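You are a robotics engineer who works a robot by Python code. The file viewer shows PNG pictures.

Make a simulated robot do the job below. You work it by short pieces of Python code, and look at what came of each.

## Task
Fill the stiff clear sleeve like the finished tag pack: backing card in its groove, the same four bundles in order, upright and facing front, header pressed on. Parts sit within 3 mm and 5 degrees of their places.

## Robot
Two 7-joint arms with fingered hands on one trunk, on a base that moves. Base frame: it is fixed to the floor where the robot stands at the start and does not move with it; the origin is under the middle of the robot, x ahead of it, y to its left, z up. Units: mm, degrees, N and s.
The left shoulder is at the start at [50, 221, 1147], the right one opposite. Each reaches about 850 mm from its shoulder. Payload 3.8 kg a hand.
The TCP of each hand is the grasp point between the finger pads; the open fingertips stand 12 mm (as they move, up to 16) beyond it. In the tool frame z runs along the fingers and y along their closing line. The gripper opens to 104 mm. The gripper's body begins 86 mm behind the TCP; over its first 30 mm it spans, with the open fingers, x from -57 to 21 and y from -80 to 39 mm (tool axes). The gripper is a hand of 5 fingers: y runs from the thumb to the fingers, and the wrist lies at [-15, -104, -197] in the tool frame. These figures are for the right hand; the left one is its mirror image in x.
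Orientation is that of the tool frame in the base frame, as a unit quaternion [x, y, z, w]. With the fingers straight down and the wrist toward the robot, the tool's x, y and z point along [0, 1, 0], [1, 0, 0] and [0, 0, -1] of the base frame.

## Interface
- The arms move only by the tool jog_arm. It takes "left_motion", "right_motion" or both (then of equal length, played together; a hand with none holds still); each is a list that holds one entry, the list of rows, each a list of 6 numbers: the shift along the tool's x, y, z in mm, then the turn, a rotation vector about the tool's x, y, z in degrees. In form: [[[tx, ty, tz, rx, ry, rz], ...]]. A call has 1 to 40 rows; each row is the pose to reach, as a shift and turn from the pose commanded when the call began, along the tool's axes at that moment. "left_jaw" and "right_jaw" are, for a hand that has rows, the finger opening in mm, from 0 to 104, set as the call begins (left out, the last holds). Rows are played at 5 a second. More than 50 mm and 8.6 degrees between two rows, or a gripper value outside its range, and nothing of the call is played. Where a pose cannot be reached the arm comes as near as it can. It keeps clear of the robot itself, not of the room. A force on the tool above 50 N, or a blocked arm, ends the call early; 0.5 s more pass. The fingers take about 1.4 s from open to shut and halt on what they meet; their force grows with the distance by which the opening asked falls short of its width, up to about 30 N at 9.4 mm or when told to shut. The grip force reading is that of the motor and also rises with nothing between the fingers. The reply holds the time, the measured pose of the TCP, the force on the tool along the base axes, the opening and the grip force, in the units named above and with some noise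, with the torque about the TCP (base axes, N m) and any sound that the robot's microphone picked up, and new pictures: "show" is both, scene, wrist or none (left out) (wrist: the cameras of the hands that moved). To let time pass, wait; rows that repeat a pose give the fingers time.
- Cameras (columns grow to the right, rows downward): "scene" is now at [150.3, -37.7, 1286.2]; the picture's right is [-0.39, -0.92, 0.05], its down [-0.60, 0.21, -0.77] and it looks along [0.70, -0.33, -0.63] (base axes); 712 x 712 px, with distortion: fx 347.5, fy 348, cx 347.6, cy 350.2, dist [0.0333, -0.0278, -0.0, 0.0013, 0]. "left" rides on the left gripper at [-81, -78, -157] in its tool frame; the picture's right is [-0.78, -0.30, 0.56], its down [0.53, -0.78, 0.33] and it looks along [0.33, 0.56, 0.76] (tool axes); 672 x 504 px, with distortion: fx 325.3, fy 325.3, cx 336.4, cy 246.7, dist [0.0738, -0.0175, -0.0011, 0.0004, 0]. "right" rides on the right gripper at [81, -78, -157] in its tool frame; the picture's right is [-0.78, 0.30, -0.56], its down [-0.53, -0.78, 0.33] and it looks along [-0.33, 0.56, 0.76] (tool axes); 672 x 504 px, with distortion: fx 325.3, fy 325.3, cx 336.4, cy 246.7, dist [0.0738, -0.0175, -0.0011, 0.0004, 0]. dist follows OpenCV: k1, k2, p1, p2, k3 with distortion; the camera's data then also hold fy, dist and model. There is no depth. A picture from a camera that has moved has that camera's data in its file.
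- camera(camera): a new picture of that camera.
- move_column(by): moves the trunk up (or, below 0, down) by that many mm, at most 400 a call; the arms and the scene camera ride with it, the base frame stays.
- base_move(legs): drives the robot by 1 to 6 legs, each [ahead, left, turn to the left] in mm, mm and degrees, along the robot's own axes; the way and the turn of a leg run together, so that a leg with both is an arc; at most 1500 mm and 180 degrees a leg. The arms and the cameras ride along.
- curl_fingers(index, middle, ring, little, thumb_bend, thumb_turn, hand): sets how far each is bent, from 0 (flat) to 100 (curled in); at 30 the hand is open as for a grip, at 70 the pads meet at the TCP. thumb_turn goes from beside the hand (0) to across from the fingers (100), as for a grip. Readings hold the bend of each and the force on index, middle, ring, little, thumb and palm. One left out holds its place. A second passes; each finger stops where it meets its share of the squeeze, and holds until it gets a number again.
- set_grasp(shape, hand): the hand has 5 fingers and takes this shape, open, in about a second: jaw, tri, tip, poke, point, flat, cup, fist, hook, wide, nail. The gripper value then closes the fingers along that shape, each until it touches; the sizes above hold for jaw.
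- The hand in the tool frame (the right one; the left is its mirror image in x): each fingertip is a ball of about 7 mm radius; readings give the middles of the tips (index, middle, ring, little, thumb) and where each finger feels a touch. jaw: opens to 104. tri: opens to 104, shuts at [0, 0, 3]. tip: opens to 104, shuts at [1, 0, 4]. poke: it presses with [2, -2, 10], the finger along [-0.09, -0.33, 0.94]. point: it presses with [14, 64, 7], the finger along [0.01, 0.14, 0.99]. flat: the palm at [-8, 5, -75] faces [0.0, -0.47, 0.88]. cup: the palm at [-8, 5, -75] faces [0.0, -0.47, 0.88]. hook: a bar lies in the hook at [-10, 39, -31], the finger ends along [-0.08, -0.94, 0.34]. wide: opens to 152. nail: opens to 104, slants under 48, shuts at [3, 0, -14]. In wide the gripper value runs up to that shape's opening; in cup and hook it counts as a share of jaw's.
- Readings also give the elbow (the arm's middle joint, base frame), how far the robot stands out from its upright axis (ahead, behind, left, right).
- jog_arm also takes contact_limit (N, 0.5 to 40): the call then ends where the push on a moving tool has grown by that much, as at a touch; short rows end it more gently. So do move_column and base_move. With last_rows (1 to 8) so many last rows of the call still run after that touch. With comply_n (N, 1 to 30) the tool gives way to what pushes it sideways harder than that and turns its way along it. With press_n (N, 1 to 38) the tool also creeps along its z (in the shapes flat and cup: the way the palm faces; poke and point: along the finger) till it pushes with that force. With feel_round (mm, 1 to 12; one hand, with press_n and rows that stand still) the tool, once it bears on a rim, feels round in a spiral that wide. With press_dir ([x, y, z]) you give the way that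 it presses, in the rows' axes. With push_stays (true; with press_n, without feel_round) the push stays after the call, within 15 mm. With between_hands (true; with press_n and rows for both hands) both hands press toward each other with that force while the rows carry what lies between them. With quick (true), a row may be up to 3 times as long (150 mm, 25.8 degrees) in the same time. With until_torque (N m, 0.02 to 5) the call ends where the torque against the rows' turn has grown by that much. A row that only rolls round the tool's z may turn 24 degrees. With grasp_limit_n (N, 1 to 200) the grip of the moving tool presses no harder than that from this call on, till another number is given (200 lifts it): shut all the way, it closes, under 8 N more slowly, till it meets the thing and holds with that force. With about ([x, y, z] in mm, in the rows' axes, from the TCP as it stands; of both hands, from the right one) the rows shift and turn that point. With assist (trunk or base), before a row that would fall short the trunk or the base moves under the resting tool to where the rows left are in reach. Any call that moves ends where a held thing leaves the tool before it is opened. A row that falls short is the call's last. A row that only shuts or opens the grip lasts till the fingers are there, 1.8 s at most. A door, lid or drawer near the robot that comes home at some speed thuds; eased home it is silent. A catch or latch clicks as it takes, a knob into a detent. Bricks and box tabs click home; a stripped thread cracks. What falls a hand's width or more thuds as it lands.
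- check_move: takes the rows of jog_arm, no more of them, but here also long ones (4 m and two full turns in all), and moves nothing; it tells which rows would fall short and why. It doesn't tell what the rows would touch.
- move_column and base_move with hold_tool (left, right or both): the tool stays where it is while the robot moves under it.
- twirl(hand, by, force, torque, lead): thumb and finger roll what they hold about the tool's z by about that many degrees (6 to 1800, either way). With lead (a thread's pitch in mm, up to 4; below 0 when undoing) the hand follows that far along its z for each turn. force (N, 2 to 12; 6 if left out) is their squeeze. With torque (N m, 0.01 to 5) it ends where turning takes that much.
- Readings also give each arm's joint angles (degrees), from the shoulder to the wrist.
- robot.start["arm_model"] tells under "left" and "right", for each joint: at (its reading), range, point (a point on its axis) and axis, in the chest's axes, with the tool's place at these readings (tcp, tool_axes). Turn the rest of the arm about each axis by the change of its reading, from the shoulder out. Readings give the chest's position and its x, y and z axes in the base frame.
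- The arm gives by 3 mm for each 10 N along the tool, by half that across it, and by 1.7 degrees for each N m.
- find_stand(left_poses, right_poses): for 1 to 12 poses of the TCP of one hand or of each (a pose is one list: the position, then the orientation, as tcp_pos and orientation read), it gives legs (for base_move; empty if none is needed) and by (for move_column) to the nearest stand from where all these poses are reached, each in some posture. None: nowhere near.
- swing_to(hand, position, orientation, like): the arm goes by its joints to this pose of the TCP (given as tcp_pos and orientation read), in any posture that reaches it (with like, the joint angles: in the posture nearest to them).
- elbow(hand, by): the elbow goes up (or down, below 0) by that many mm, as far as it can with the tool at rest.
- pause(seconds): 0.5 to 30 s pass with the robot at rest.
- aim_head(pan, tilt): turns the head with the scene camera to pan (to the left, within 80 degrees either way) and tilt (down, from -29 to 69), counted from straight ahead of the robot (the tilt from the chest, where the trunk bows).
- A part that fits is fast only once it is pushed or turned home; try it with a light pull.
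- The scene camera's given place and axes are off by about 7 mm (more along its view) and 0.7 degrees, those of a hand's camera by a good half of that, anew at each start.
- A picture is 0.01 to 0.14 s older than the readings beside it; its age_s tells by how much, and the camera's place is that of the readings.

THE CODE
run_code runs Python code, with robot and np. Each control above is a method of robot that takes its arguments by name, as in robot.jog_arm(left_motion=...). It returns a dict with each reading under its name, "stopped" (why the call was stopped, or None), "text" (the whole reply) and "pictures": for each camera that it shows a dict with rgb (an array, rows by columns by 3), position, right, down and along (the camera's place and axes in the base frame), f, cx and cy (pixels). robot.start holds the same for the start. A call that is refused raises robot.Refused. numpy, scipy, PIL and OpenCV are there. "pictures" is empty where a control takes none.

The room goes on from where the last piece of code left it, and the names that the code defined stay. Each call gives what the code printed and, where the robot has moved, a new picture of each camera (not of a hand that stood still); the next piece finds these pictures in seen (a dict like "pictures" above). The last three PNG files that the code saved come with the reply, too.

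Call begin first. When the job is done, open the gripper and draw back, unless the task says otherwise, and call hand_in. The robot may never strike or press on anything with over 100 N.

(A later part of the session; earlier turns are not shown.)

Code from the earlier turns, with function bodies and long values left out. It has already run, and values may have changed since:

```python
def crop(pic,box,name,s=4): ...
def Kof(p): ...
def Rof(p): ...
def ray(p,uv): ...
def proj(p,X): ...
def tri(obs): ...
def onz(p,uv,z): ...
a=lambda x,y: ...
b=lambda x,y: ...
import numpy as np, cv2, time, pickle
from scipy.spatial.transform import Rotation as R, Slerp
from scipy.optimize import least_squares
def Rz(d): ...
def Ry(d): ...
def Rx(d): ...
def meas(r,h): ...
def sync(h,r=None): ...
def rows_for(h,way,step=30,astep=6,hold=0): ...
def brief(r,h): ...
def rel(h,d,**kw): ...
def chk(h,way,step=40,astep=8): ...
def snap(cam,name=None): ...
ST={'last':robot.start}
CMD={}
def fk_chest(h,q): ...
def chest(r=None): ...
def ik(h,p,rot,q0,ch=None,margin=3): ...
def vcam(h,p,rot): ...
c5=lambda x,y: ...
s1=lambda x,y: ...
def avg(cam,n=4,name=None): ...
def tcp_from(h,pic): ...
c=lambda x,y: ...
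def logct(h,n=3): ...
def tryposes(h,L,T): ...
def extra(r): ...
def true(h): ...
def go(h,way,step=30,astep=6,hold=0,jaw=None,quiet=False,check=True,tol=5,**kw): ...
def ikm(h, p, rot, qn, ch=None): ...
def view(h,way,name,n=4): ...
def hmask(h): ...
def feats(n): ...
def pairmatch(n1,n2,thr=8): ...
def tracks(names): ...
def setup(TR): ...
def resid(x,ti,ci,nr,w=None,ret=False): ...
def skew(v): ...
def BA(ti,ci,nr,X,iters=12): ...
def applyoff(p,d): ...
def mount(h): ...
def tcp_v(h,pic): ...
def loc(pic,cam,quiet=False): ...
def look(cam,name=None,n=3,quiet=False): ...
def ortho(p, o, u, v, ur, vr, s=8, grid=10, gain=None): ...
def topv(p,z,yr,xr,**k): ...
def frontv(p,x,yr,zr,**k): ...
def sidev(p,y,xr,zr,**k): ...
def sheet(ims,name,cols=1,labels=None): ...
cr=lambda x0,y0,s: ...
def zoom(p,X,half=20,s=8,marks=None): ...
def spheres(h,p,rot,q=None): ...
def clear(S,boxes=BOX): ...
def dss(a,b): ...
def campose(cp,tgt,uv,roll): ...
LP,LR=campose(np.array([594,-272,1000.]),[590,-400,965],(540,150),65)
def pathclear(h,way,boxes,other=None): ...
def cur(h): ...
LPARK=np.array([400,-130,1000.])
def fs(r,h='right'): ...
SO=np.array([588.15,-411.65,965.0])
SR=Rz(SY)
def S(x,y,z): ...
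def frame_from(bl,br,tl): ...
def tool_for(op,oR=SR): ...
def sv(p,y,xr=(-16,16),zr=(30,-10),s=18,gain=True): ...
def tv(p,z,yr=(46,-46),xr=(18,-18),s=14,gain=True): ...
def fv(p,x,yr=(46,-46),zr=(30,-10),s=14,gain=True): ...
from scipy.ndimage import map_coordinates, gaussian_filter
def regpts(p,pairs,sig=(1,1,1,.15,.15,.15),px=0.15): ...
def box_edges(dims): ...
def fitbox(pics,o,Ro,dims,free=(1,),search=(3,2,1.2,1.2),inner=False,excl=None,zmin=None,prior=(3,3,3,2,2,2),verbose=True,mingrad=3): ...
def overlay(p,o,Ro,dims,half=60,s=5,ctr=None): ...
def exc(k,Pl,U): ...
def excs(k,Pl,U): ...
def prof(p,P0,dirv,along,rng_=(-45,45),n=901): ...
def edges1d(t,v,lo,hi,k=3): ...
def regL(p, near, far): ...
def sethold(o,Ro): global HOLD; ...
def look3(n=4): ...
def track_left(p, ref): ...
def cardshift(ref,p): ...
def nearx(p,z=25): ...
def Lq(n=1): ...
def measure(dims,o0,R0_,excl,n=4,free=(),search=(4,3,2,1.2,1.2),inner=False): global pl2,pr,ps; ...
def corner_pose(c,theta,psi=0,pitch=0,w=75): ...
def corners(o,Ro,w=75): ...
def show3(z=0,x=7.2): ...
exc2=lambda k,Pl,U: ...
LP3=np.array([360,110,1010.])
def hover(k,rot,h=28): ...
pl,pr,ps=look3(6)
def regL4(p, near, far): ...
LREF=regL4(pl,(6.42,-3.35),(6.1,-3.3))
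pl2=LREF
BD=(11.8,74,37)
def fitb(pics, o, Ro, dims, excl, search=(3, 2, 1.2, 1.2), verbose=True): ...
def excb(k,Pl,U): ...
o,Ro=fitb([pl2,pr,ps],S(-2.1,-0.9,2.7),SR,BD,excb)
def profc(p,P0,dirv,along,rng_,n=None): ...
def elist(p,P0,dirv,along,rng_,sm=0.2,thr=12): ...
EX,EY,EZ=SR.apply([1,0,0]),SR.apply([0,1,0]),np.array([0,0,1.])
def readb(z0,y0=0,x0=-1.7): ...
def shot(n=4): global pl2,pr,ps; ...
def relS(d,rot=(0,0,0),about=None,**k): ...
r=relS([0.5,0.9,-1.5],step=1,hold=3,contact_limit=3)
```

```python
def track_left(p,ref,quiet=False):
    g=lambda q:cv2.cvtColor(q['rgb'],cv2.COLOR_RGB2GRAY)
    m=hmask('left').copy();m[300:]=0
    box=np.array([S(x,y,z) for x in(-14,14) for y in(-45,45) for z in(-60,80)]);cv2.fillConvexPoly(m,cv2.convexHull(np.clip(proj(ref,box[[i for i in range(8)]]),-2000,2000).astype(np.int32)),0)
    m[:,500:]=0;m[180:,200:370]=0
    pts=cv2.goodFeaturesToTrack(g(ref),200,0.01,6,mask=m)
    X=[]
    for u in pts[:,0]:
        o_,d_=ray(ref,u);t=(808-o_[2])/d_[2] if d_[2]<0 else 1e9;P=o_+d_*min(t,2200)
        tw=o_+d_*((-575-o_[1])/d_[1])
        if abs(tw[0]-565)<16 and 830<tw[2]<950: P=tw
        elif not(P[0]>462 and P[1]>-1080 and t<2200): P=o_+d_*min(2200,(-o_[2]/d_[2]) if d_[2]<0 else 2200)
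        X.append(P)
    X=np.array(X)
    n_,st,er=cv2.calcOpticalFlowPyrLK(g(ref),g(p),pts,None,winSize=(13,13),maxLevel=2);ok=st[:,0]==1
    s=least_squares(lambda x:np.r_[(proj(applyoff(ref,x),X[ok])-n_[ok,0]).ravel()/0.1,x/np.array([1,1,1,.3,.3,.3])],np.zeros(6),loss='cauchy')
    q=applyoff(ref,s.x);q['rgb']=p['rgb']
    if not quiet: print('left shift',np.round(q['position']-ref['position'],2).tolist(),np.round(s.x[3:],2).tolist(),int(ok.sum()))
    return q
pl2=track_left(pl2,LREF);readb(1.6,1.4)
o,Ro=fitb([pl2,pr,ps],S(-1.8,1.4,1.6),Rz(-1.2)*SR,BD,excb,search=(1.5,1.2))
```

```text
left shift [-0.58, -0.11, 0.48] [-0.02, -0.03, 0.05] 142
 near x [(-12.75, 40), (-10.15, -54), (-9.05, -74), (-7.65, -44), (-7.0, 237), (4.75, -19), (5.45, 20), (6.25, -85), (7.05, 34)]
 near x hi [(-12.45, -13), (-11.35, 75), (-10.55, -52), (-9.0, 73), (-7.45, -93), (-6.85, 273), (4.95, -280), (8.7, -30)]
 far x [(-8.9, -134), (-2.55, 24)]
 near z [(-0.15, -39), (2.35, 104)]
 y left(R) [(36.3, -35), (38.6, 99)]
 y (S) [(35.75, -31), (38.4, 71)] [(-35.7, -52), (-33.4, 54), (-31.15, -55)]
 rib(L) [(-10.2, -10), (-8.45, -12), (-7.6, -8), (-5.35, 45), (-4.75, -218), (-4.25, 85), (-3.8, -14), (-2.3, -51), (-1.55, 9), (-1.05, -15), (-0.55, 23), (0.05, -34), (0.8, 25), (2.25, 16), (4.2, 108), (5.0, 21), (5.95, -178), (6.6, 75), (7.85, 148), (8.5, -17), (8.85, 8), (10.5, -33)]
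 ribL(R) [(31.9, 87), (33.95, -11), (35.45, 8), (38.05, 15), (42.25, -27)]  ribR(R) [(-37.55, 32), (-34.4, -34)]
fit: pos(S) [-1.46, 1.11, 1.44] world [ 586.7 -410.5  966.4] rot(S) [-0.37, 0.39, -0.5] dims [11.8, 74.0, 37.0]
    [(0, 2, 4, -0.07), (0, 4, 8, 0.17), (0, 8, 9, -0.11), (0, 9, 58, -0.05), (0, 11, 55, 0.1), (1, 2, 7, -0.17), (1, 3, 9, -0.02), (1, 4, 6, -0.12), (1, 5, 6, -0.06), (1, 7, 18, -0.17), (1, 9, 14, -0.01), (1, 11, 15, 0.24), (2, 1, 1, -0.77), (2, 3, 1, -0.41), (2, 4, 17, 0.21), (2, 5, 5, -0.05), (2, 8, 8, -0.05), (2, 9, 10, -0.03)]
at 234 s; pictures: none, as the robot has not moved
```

```python
hx=5.95
SEG=[ # cam, a, b, direction, polarity, weight, search px
(0,(-hx,37,2),(-hx,37,12),(1,0,0),1,1,9),(0,(-hx,37,24),(-hx,37,34),(1,0,0),1,1,9),
(0,(-hx,-37,6),(-hx,-37,15),(1,0,0),-1,1,6),
(0,(-4,37,0),(3,37,0),(0,0,1),0,.35,2.5),
(1,(-hx,37,3),(-hx,37,17),(0,1,0),1,1,4),(1,(-hx,37,20),(-hx,37,34),(0,1,0),1,1,4),
(1,(-hx,10,0),(-hx,18,0),(0,0,1),-1,.4,3),(1,(-hx,0,37),(-hx,17,37),(0,0,1),1,.5,1.5),
(2,(-hx,37,4),(-hx,37,33),(0,1,0),1,1,2.5),(2,(-hx,-37,4),(-hx,-37,33),(0,1,0),-1,.4,1.0),
(2,(-hx,-34,37),(-hx,-20,37),(0,0,1),1,.6,1.2),(2,(-hx,-34,0),(-hx,-15,0),(0,0,1),-1,.6,1.5),(2,(-hx,0,0),(-hx,18,0),(0,0,1),-1,.6,1.5)]
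def fitseg(pics,o,Ro,SEG=SEG,iters=3,verbose=True,prior=(3,3,2,1,1.5,2)):
    G=[p['rgb'].astype(float).mean(2) for p in pics];o0,R0_=np.array(o,float),Ro
    for it in range(iters):
        obs=[]
        for si,(k,a_,b_,dv,pol,w,sr) in enumerate(SEG):
            p=pics[k];Pl=np.linspace(a_,b_,14);U=proj(p,o+Ro.apply(Pl));T=U[-1]-U[0];T/=np.linalg.norm(T);N=np.array([-T[1],T[0]])
            if (proj(p,o+Ro.apply(Pl[7]+np.array(dv)*.5))[0]-U[7])@N<0:N=-N
            if U.min()<3 or U[:,0].max()>p['rgb'].shape[1]-4 or U[:,1].max()>p['rgb'].shape[0]-4: continue
            sr_=sr if it==0 else min(sr,2.5);ss=np.arange(-sr_-1,sr_+1.01,.1);xy=U[:,None,:]+ss[None,:,None]*N
            v=map_coordinates(G[k],[xy[...,1],xy[...,0]],order=1).mean(0);g=np.gradient(gaussian_filter(v,4),ss);g=np.abs(g) if pol==0 else g*pol
            g[:10]=-1;g[-10:]=-1;j=g.argmax()
            if g[j]<3 or j in(10,len(g)-11): continue
            obs.append((si,k,Pl.mean(0),U.mean(0)+ss[j]*N,N,w))
        def res_(x):
            R_=R.from_rotvec(np.radians(x[3:]))*R0_
            return np.array([(proj(pics[k],o0+x[:3]+R_.apply(Pm))[0]-u)@N for si,k,Pm,u,N,w in obs])
        W=np.array([x[5] for x in obs])
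        s=least_squares(lambda x:np.r_[res_(x)*W/0.2,x/np.array(prior)],np.r_[o-o0,(Ro*R0_.inv()).as_rotvec(degrees=True)],loss='soft_l1')
        o=o0+s.x[:3];Ro=R.from_rotvec(np.radians(s.x[3:]))*R0_
    if verbose:
        print('fit: pos(S)',np.round(SR.inv().apply(o-SO),2).tolist(),'rot(S)',np.round((SR.inv()*Ro).as_rotvec(degrees=True),2).tolist(),'res',[(x[0],round(float(e),1)) for x,e in zip(obs,res_(s.x))])
    return o,Ro
o,Ro=fitseg([pl2,pr,ps],S(-1.7,0,1.5),SR);corners(o,Ro,74)
```

```text
fit: pos(S) [-2.02, 1.09, 2.26] rot(S) [-0.03, 0.31, -1.47] res [(0, 0.0), (1, -0.0), (2, 0.0), (3, 0.0), (4, -0.1), (5, 0.0), (6, -0.2), (7, -0.0), (8, 0.1), (9, -0.4), (10, -0.2), (11, -0.0), (12, 0.3)]
   C1 [-1.06, 38.08, 2.23] C2 [-2.97, -35.9, 2.28]
at 234 s; pictures: none, as the robot has not moved
```

```python
def bp(c,theta,psi=0): return corner_pose(c,theta,psi,0,74)
def mb(tg,n=4):
    global o,Ro
    shot(n);o,Ro=fitseg([pl2,pr,ps],*tg);corners(o,Ro,74)
def ribs():
    print(' rib(L)',[e for e in elist(pl2,S(0,38,-30),EX,[EZ*z for z in np.arange(-4,0,.5)],(1,12),thr=40)])
sethold(o,Ro)
r=relS([0,0,3],step=3,quiet=True)
tg=bp((-1.0,29,2.5),6,-0.5)
r=go('right',tool_for(*tg),step=3,astep=1.2,hold=1);fs(r)
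mb(tg);ribs();show3(x=-7)
```

```text
right t 236.3 pos [ 587.3 -417.6 1000.7] err [ 1.2 -0.9 -1.1] rerr [-0.   0.1  0.1] F [-0.4, 0.0, -0.7] w 10.1 gf 4.3 ff [2.4, 2.0, 0.0, 0.1, 4.2, 0.0] stop None
w 10.1 gf 4.3 ff [2.4, 2.0, 0.0, 0.1, 4.2, 0.0] tips [[7.7, 11.3, 2.7], [-8.4, 11.7, 3.2]] [0.9, -12.1, 2.5] touch [[8.1, 6.2, 3.3], [-8.2, 5.9, 2.9], None, None, [0.1, -6.2, 3.0]] meanF None
left shift [0.0, -0.13, 0.11] [0.01, -0.04, 0.0] 142
fit: pos(S) [-1.64, -9.22, 5.07] rot(S) [-7.7, 0.95, 1.63] res [(0, -0.0), (1, 0.0), (2, 0.0), (3, 0.1), (4, -0.0), (5, -0.0), (6, -0.2), (7, -0.2), (8, 0.2), (9, -0.3), (10, -0.1), (11, -0.0), (12, 0.3)]
   C1 [-2.73, 27.43, 0.12] C2 [-0.55, -45.87, 10.02]
 rib(L) [(4.15, 114), (5.85, -182), (6.55, 81), (7.8, 129), (9.15, -77), (10.3, -78), (11.0, -63), (11.45, -65)]
at 236 s; pictures: scene, right, a.png, b.png
```

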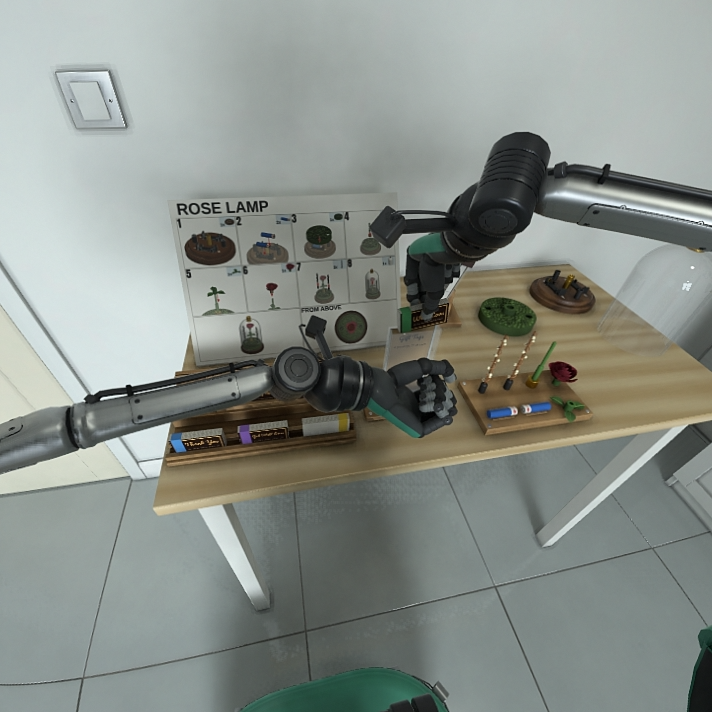

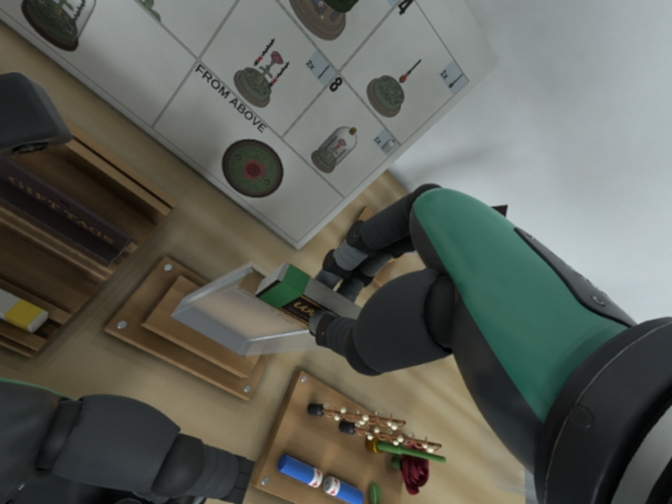

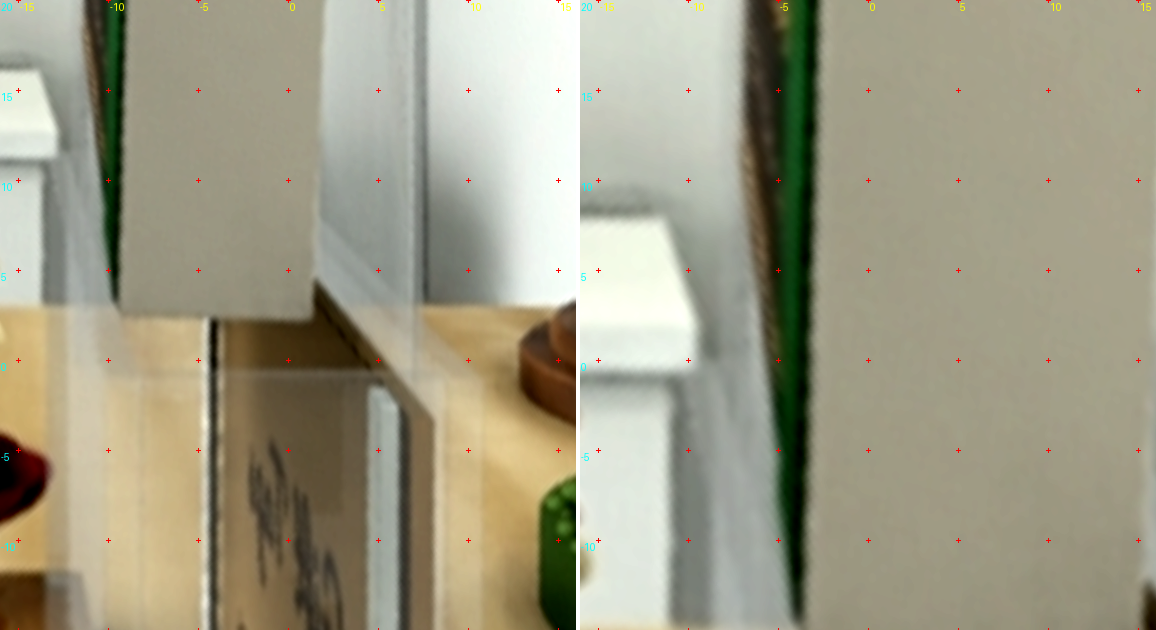

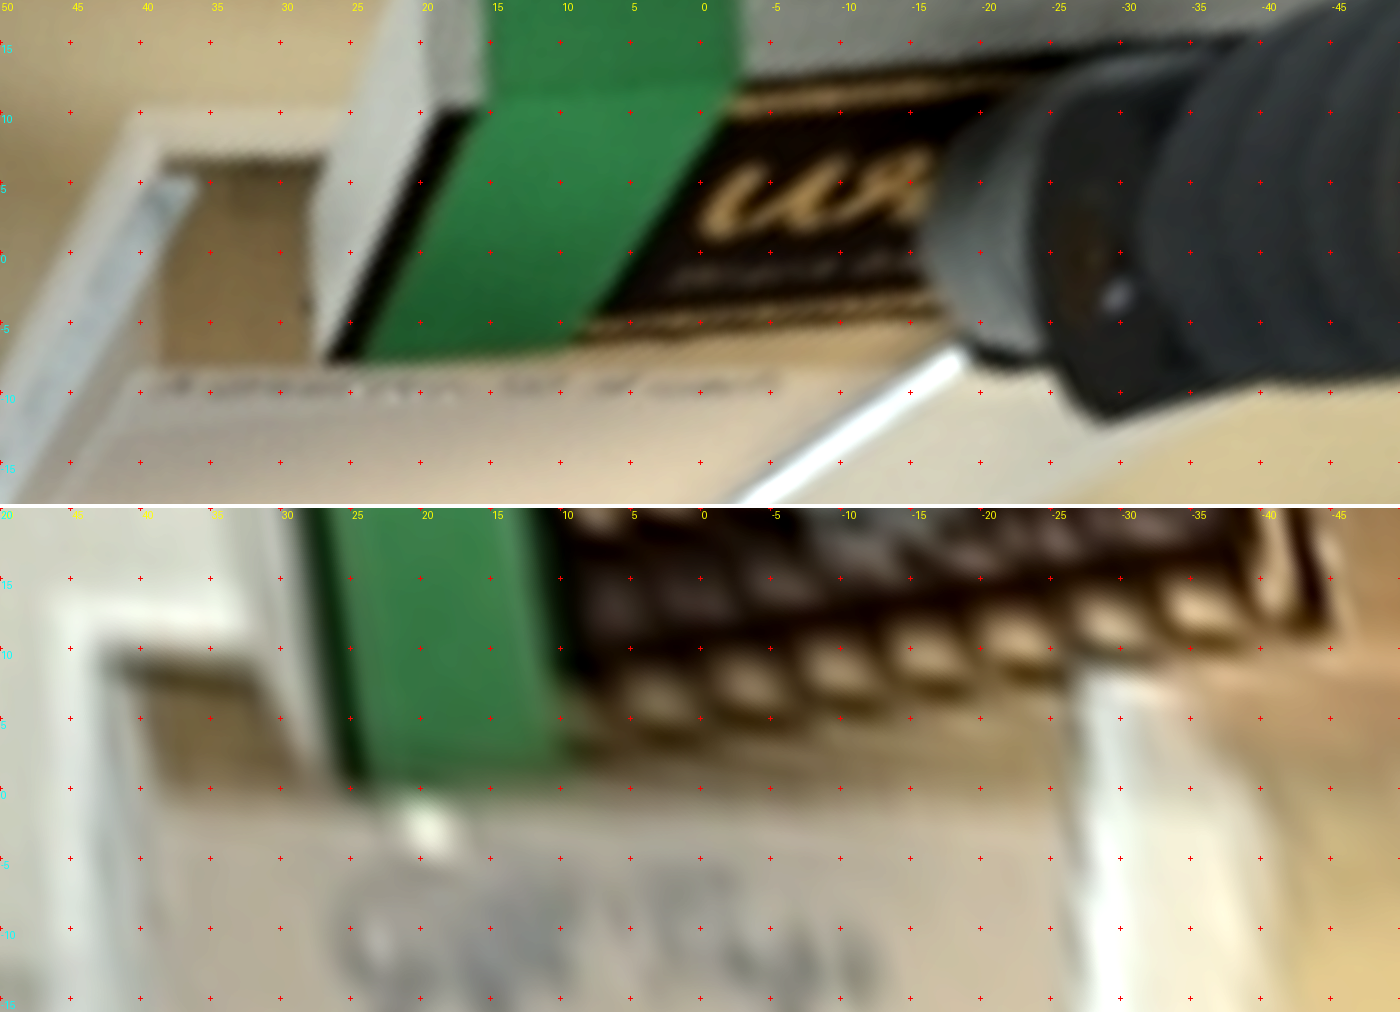

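```python
r=relS([0.5,0,3.5],step=2,quiet=True);fs(r)
r=go('right',(CMD['right'][0],None),hold=6,jaw=5,check=False,quiet=True);fs(r)
for i in range(4):
    r=robot.pause(seconds=1.5);ST['last']=r;fs(r)
mb((o+SR.apply([0.5,0,3.5]),Ro));show3(x=-7)
```

```text
w 10.5 gf 6.1 ff [1.4, 1.2, 0.0, 0.1, 2.7, 0.0] tips [[7.7, 11.3, 2.7], [-8.7, 12.6, 3.5]] [-0.3, -12.1, 2.8] touch [[9.6, 5.8, 3.0], [-9.6, 5.5, 3.8], None, None, [1.2, -5.9, 3.2]] meanF None
w 8.9 gf 12.3 ff [5.9, 5.7, 0.0, 0.0, 11.6, 0.1] tips [[9.6, 11.2, 4.1], [-9.0, 10.8, 2.9]] [-0.7, -11.0, 2.4] touch [[8.1, 5.4, 3.6], [-9.2, 6.3, 3.8], None, None, [-0.5, -5.8, 3.0]] meanF [-0.03, 0.21, -0.21]
w 8.9 gf 11.7 ff [5.4, 4.7, 0.1, 0.1, 10.2, 0.0] tips [[8.6, 11.0, 4.9], [-9.0, 10.8, 2.9]] [-0.7, -11.0, 2.4] touch [[8.0, 6.5, 4.0], [-8.9, 5.9, 3.0], None, None, [-0.2, -6.3, 3.1]] meanF [0.13, 0.07, -0.21]
w 8.9 gf 12.0 ff [5.5, 4.7, 0.0, 0.0, 10.2, 0.1] tips [[8.6, 11.0, 4.9], [-9.0, 10.8, 2.9]] [-0.7, -11.0, 2.4] touch [[7.8, 5.6, 4.1], [-9.0, 6.3, 2.7], None, None, [0.1, -6.1, 2.9]] meanF [-0.07, -0.14, -0.15]
w 8.9 gf 11.8 ff [5.4, 4.7, 0.0, 0.0, 10.2, 0.0] tips [[8.6, 11.0, 4.9], [-9.0, 10.8, 2.9]] [-0.7, -11.0, 2.4] touch [[8.0, 5.2, 4.0], [-9.0, 6.5, 2.9], None, None, [0.2, -5.6, 3.2]] meanF [-0.16, 0.24, -0.25]
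w 8.9 gf 11.8 ff [5.4, 4.8, 0.1, 0.0, 10.2, 0.1] tips [[8.6, 11.0, 4.9], [-9.0, 10.8, 2.9]] [-0.7, -11.0, 2.4] touch [[8.2, 5.7, 4.5], [-9.0, 5.6, 2.0], None, None, [0.8, -6.0, 2.8]] meanF [0.21, -0.11, -0.31]
left shift [-0.01, 0.05, 0.19] [0.0, -0.04, 0.01] 140
fit: pos(S) [-1.7, -8.78, 7.68] rot(S) [-6.07, 1.14, 1.33] res [(0, -0.0), (1, 0.0), (2, 0.0), (3, -0.1), (4, -0.0), (5, 0.0), (6, -0.1), (7, -0.1), (8, 0.0), (9, -0.5), (10, 0.0), (11, 0.1), (12, 0.2)]
   C1 [-2.59, 28.0, 3.78] C2 [-0.8, -45.56, 11.58]
at 245 s; pictures: scene, right, a.png, b.png
```

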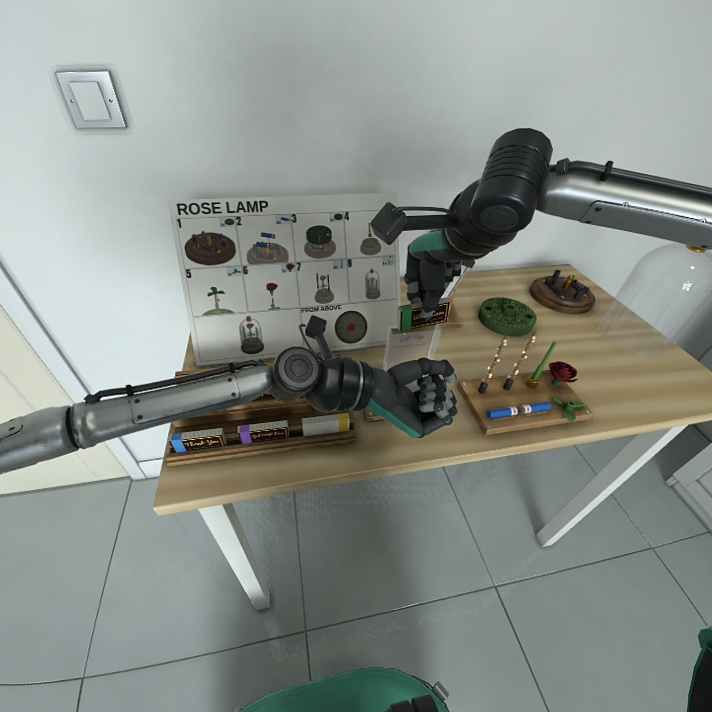

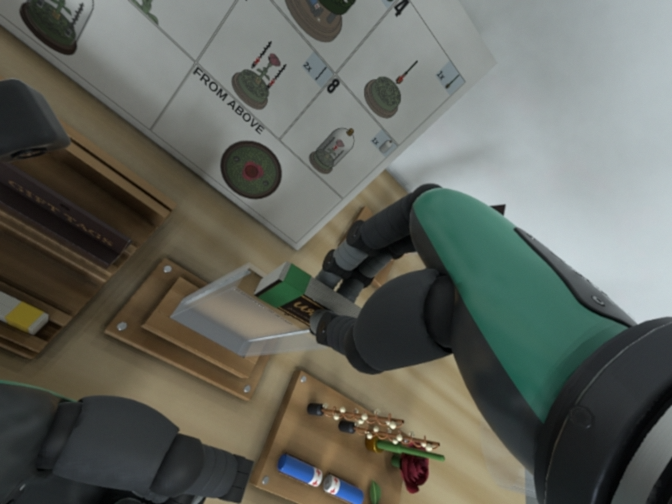

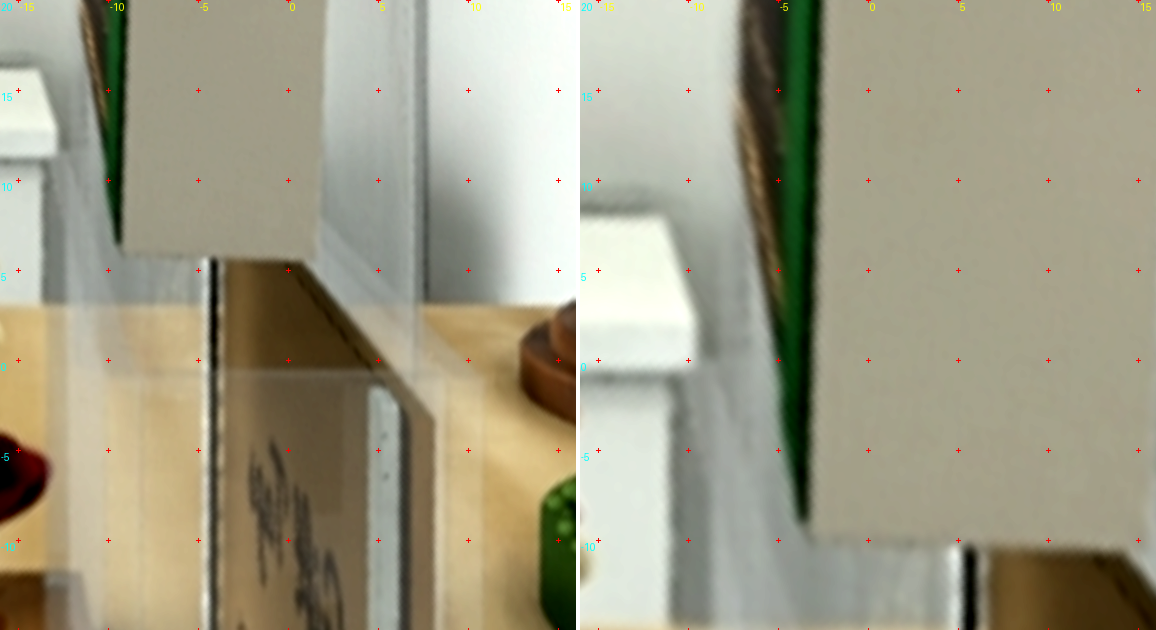

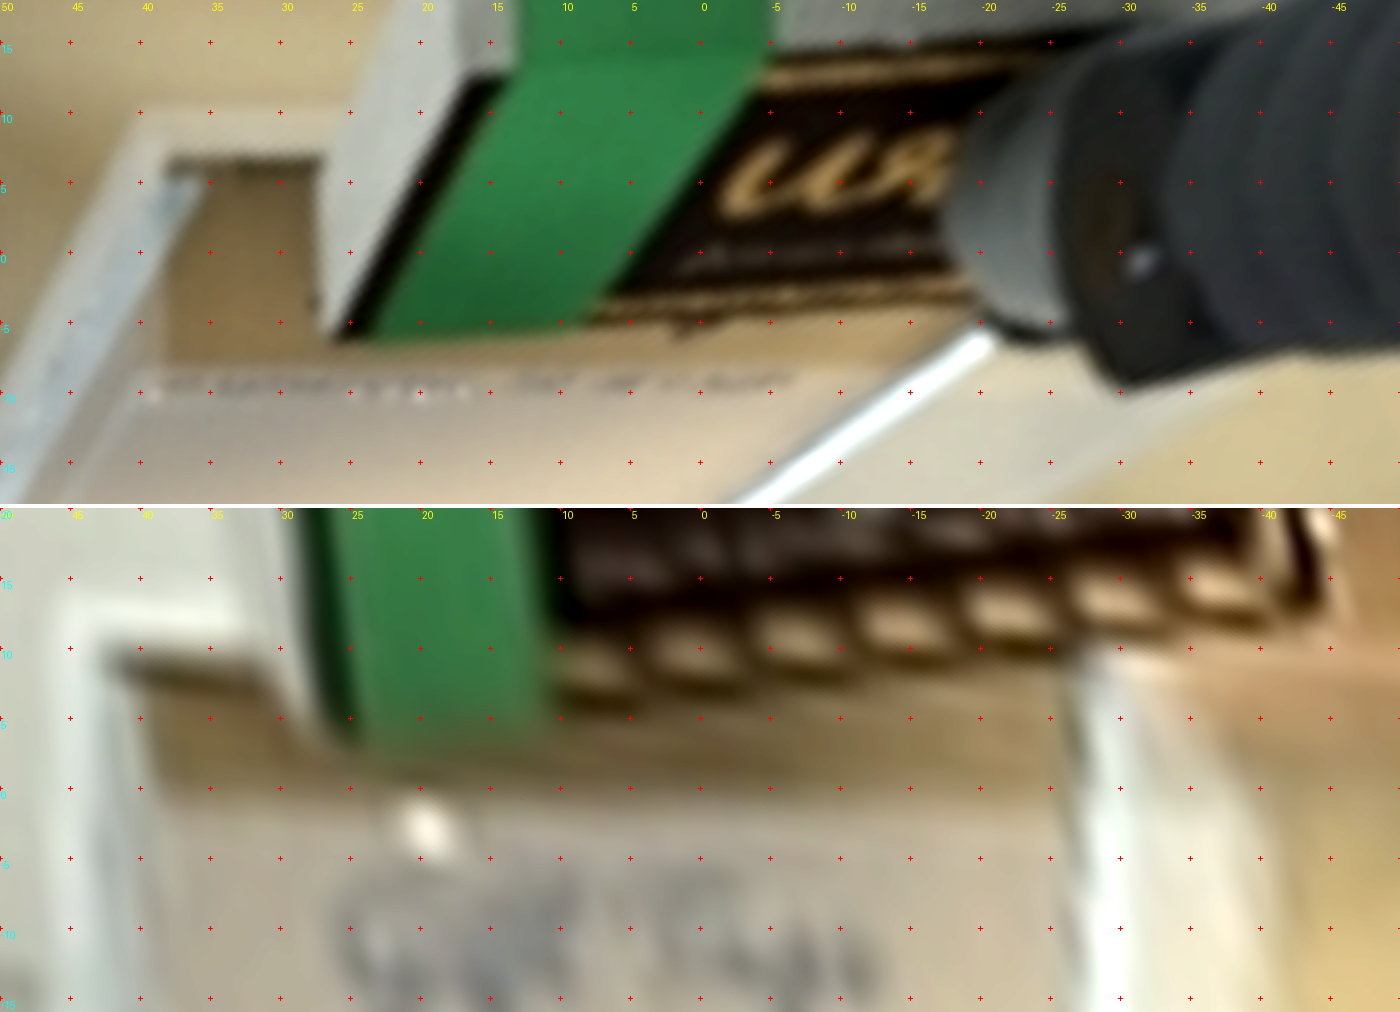

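```python
def C(o,Ro): return SR.inv().apply(o+Ro.apply([0,37,0])-SO),SR.inv().apply(o+Ro.apply([0,-37,0])-SO),(SR.inv()*Ro).as_rotvec(degrees=True)
def stepto(tg,step=1.0,astep=0.6,hold=1,cl=3,via=()):
    sethold(o,Ro)
    r=go('right',[tool_for(*v) for v in via]+[tool_for(*tg)],step=step,astep=astep,hold=hold,contact_limit=cl,quiet=True)
    print('t',r['time_s'],'F',r['right_ft_force'],'w',r['right_gripper_width'],'ff',r['right_finger forces'],r['stopped'])
    return r
for i in range(3):
    tg=bp((-1.1,29,1.5),6,-0.5);r=stepto(tg,step=1.5);mb(tg)
    c1,c2,rv=C(o,Ro)
    if abs(c1[0]+1.1)<0.6 and -1.5<rv[2]<0.3: break
tg=bp((-1.3,29.5,-4.5),6,-0.5);r=stepto(tg,step=1.0);mb(tg);ribs();show3(x=-7)
```

```text
t 245.9 F [0.0, 0.9, 0.2] w 8.9 ff [5.4, 4.7, 0.1, 0.1, 10.2, 0.0] None
left shift [-0.05, 0.1, 0.23] [0.0, -0.04, 0.01] 139
fit: pos(S) [-0.87, -7.42, 6.45] rot(S) [-6.1, 0.1, -0.08] res [(0, -0.0), (1, 0.0), (2, 0.0), (3, -0.1), (4, 0.0), (5, -0.1), (6, 0.0), (7, -0.0), (8, 0.2), (9, -0.3), (10, 0.0), (11, 0.0), (12, 0.1)]
   C1 [-0.82, 29.37, 2.52] C2 [-0.92, -44.21, 10.38]
t 247.9 F [0.0, -0.3, 0.2] w 8.1 ff [5.0, 5.2, 0.0, 0.0, 10.0, 0.0] None
left shift [0.03, -0.04, 0.12] [0.0, -0.04, 0.0] 142
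fit: pos(S) [-2.69, -7.66, -1.09] rot(S) [-5.37, 0.1, -0.67] res [(0, 0.0), (1, -0.0), (2, -0.0), (3, -0.2), (4, 0.0), (5, -0.1), (6, -0.4), (7, 0.6), (8, 0.1), (9, -0.3), (10, 0.1), (11, 0.1)]
   C1 [-2.27, 29.17, -4.55] C2 [-3.12, -44.5, 2.37]
 rib(L) [(4.0, 108), (4.65, -145), (5.7, -63), (6.25, 72), (7.5, 130), (9.15, -65), (10.25, -80), (11.15, -61), (11.45, -62)]
at 248 s; pictures: scene, right, a.png, b.png
```

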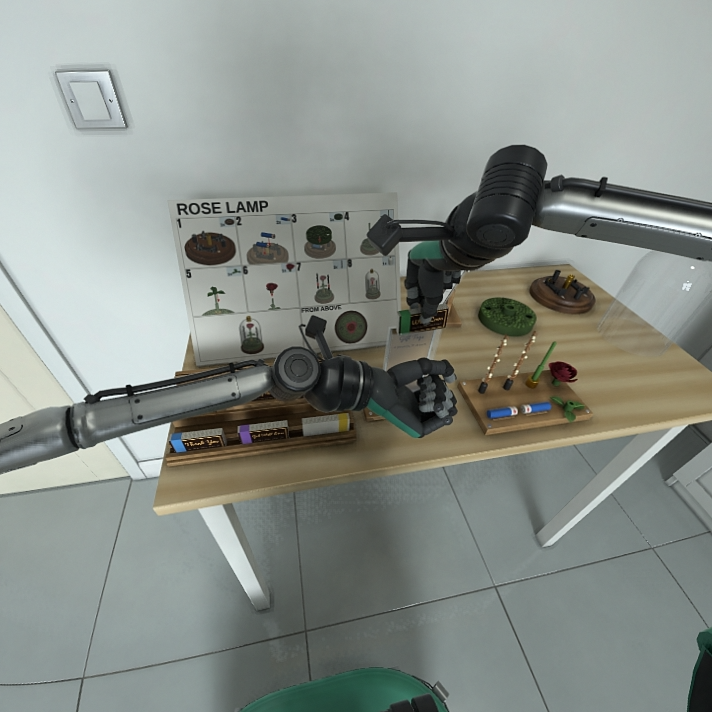

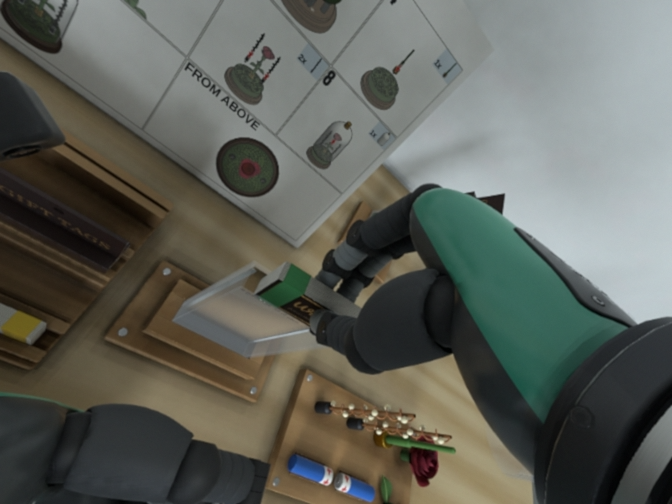

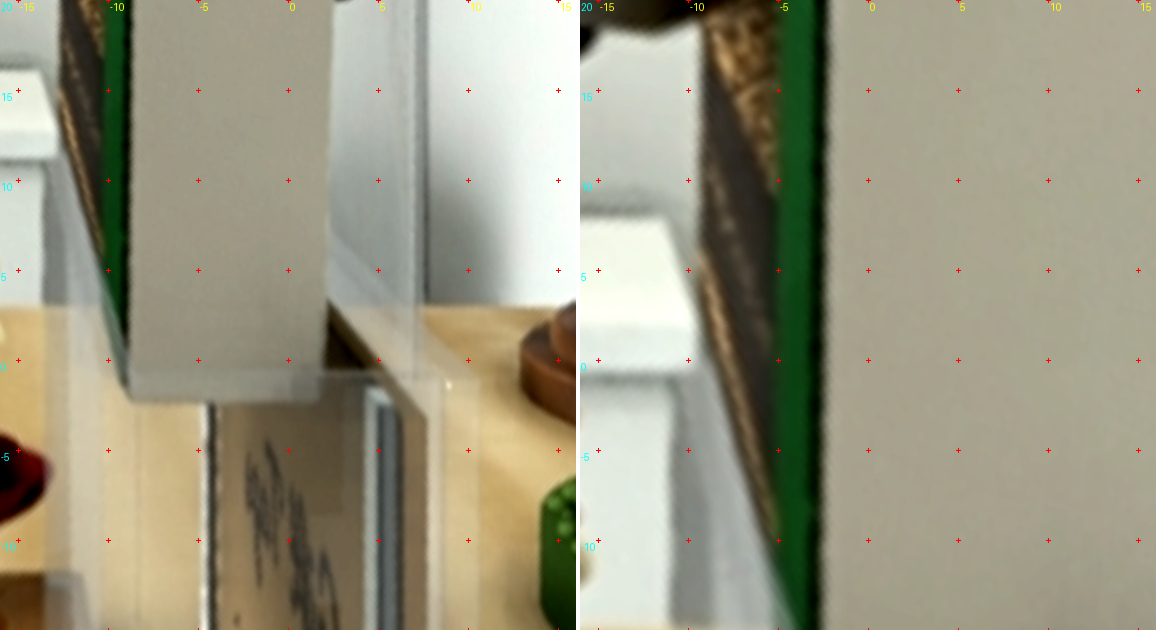

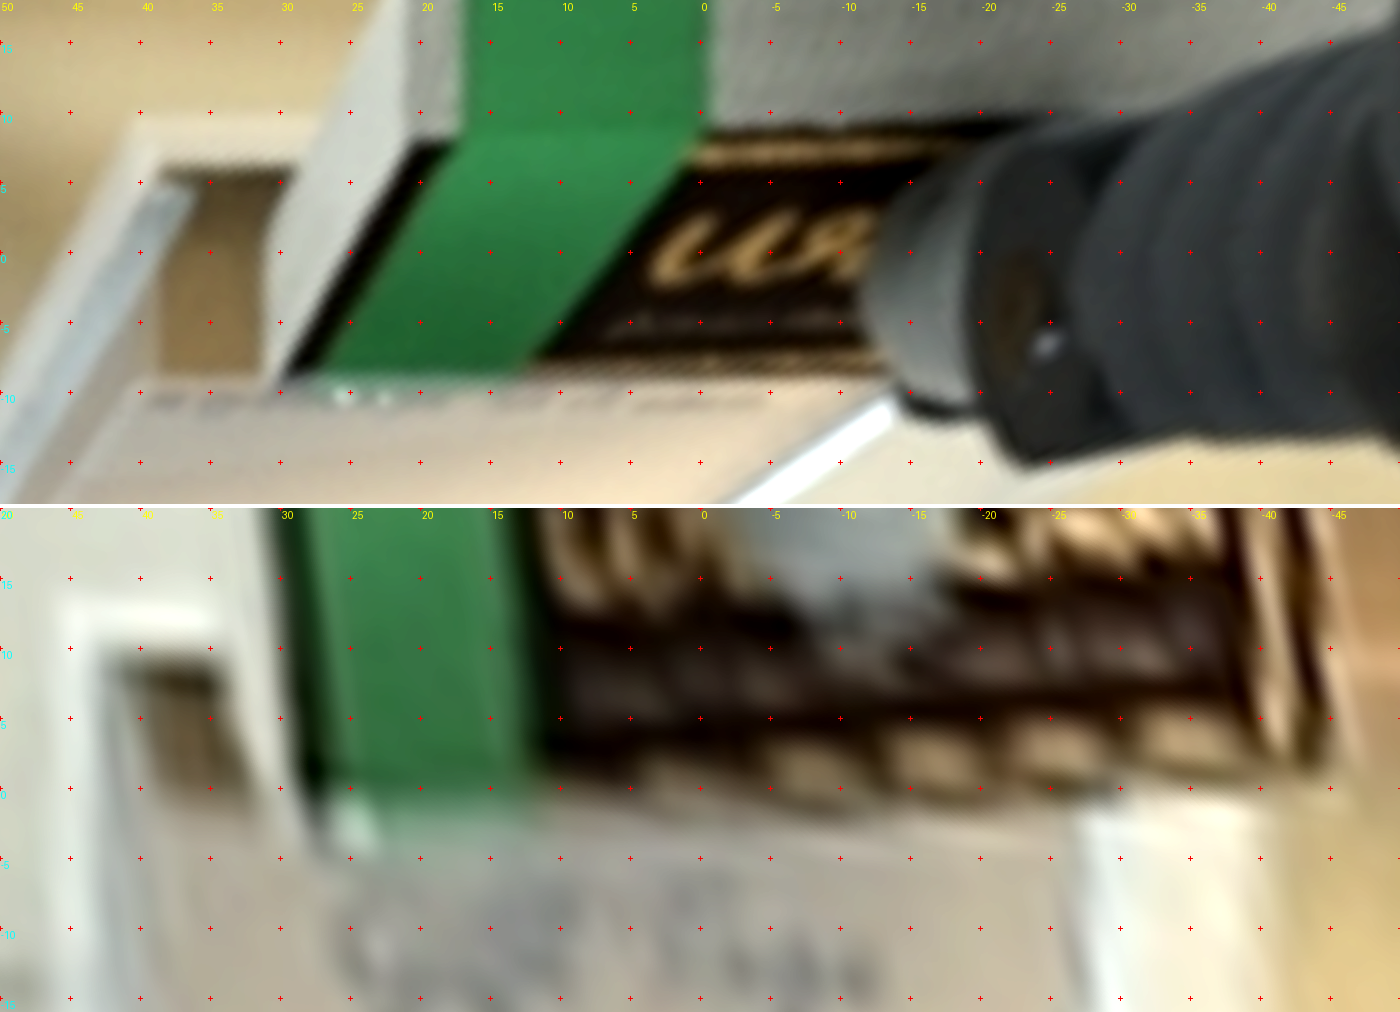

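```python
tg=bp((-2.3,37.2,-4.5),5.5,-0.5);r=stepto(tg,step=1.2);mb(tg);ribs()
c1,c2,rv=C(o,Ro)
if not r['stopped'] and c1[1]>36.4 and c2[1]>-37.4:
    tg=bp((-2.2,37.3,-8),1.0,-0.3);r=stepto(tg,step=0.8,astep=0.5);mb(tg);ribs()
show3(x=-8)
```

```text
t 249.9 F [0.2, 0.0, 0.3] w 9.2 ff [6.2, 6.8, 0.0, 0.1, 12.9, 0.0] None
left shift [0.0, 0.03, 0.14] [0.0, -0.04, 0.01] 139
fit: pos(S) [-1.74, 0.59, -0.76] rot(S) [-5.59, -0.04, -0.74] res [(0, 0.0), (1, -0.0), (2, -0.0), (3, -0.1), (4, 0.1), (5, 0.0), (6, -0.0), (7, 0.4), (8, -0.1), (9, -0.6), (10, -0.0), (11, 0.0), (12, -0.2)]
   C1 [-1.26, 37.41, -4.36] C2 [-2.21, -36.23, 2.84]
 rib(L) [(4.2, 113), (5.95, -182), (6.6, 77), (7.85, 136), (9.2, -72), (10.4, -80), (11.1, -65), (11.45, -65)]
t 252.4 F [-1.3, 0.7, 0.0] w 9.3 ff [6.0, 5.8, 0.0, 0.0, 11.6, 0.1] None
left shift [0.0, -0.12, 0.15] [0.01, -0.04, 0.0] 142
fit: pos(S) [-2.12, -0.7, -7.24] rot(S) [-1.4, -0.09, -0.45] res [(0, -0.0), (1, 0.0), (2, 0.0), (3, 0.1), (4, 0.0), (5, 0.0), (6, -0.4), (7, -0.2), (8, 0.0), (9, -0.4), (10, -0.1), (11, -0.0), (12, 0.3)]
   C1 [-1.83, 36.29, -8.15] C2 [-2.41, -37.68, -6.34]
 rib(L) [(4.1, 110), (5.85, -184), (6.5, 79), (7.75, 134), (9.1, -72), (10.3, -79), (11.0, -62), (11.45, -64)]
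at 252 s; pictures: scene, right, a.png, b.png
```

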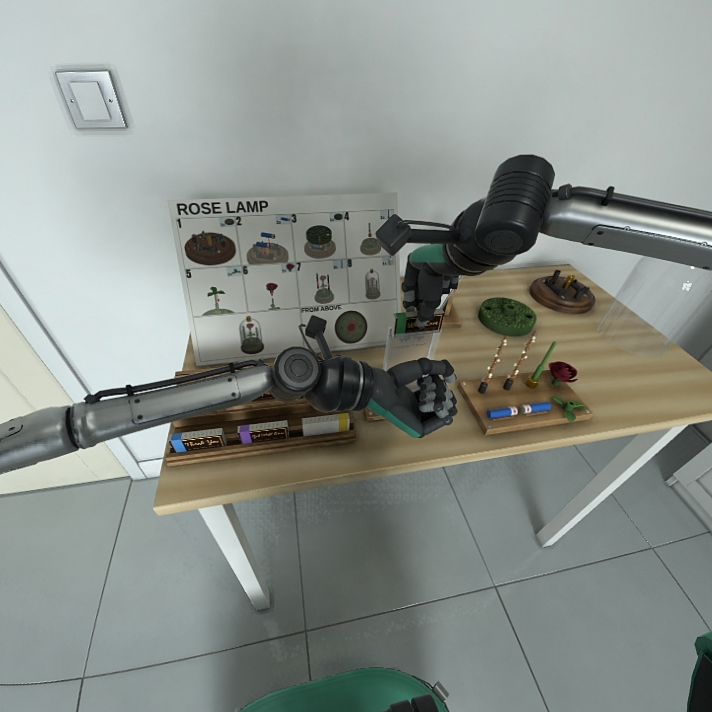

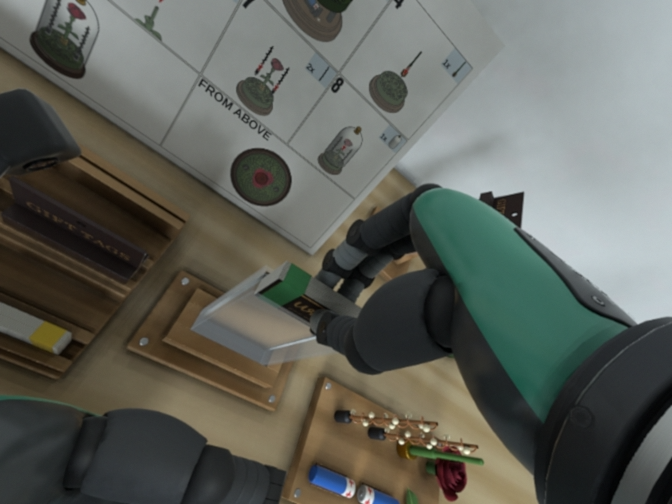

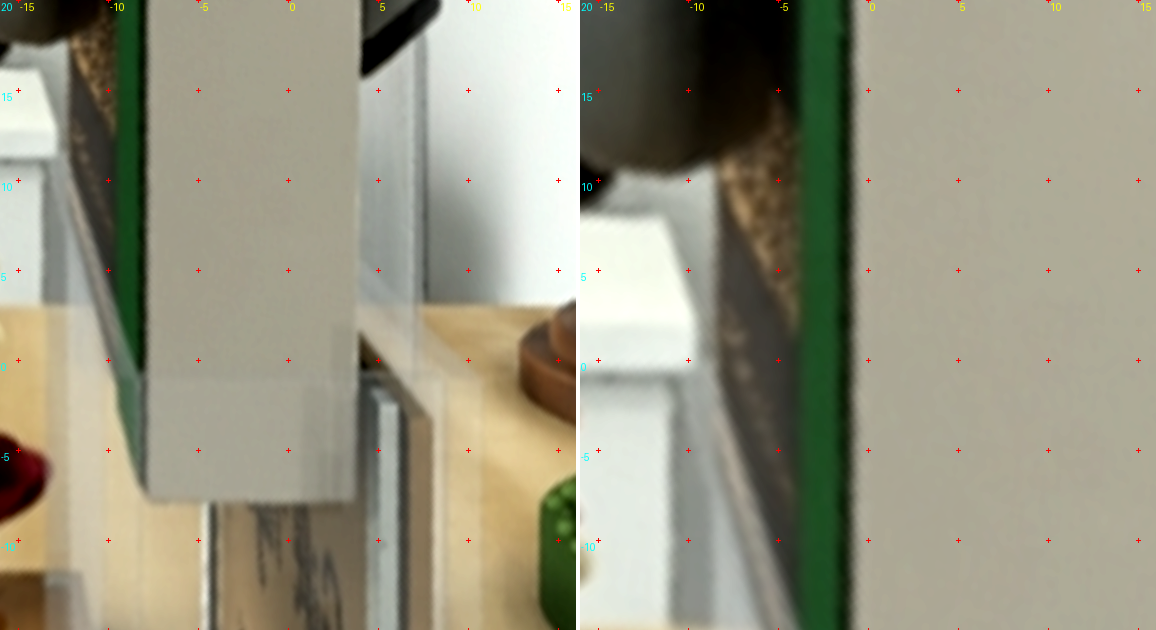

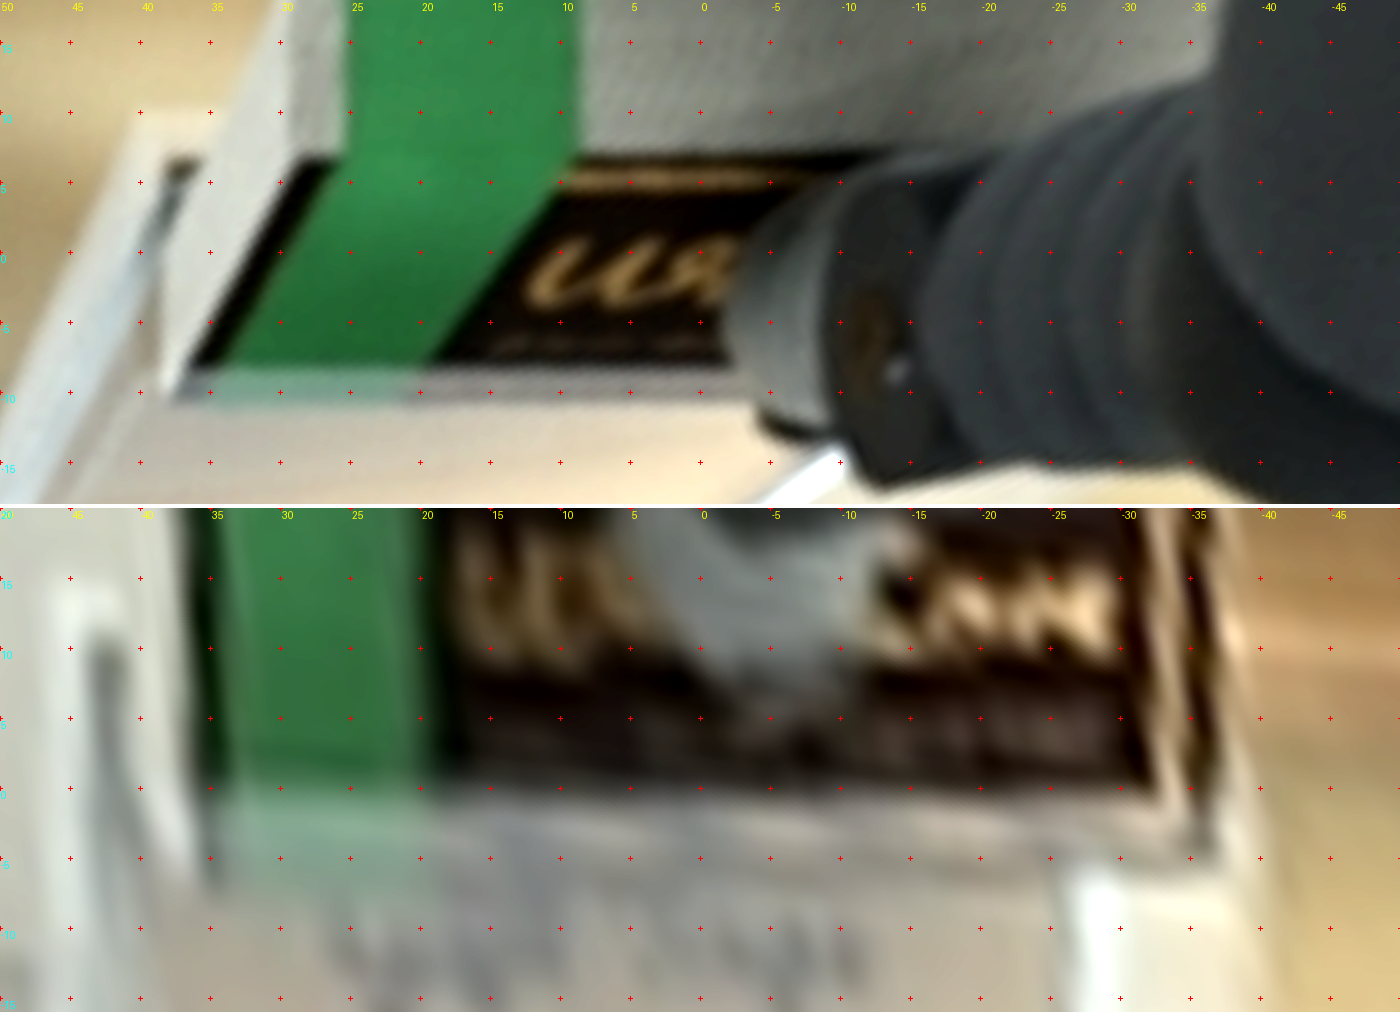

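```python
tg=(S(-1.75,0,-17),SR);r=stepto(tg,step=1.2,astep=0.4,hold=2)
shot();sheet([sv(pl2,37,zr=(25,-20)),sv(pl2,0,zr=(25,-20))],'a.png',2)
assert not r['stopped']
r=go('right',(CMD['right'][0],None),hold=7,jaw=28,check=False);print(extra(r),[k for k in r if 'sound' in k or 'heard' in k],r['text'][-300:])
r=rel('right',[0,0,30],step=10,hold=1)
r=go('left',[(LP+[-60,0,0],LR),(LPARK,LR),(LP3,LR)],step=30)
p=look('right','Rd1');ps=look('scene','Sd1')
sheet([fv(p,-7.7,yr=(55,-55),zr=(10,-165),s=5),fv(ps,-7.7,yr=(55,-55),zr=(10,-165),s=5)],'b.png',2)
```

```text
t 254.8 F [-0.4, -1.1, -0.3] w 9.3 ff [5.9, 5.7, 0.0, 0.0, 11.6, 0.1] None
left shift [-0.06, -0.18, 0.14] [0.01, -0.05, 0.01] 138
right t 257.6 pos [ 587.9 -411.7  980.5] err [ 2.5 -1.2  0.6] rerr [-0.  -0.3  0. ] F [-0.1, 0.8, 0.9] w 28.5 gf 0.0 ff [0.1, 0.0, 0.0, 0.1, 0.0, 0.0] stop None
[] ['heard'] ]
trunk travel left (down, up): [-231.0, 225.0]
robot x, y, heading: [63.2, -198.3, -0.5]
stands out: [582.0, 376.0, 351.0, 541.0]
chest position: [72.6, -199.7, 1160.2]
chest axes: [[0.991, -0.0053, -0.1336], [0.0054, 1.0, 0.0001], [0.1336, -0.0008, 0.991]]
head pan, tilt: [-12.1, 35.1]
heard: thud
right t 258.6 pos [ 586.7 -410.8 1009.9] err [ 1.3 -0.3  0. ] rerr [-0.  -0.3  0. ] F [1.0, -0.6, -0.4] w 28.5 gf 0.3 ff [0.1, 0.0, 0.0, 0.0, 0.0, 0.0] stop None
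left t 263.5 pos [ 360.9  112.5 1013.4] err [0.9 2.5 3.4] rerr [ 0.2  0.  -0.2] F [0.3, 0.2, -0.2] w 0.2 gf 0.1 ff [0.0, 0.1, 0.0, 0.1, 0.0, 0.0] stop None
loc right 203 150 0.3 [-0.66 -0.7  -0.42 -0.03 -0.06  0.02]
loc scene 121 103 0.23 [-0.    0.07  0.05 -0.01 -0.04  0.01]
at 263 s; pictures: scene, right, left, a.png, b.png
```

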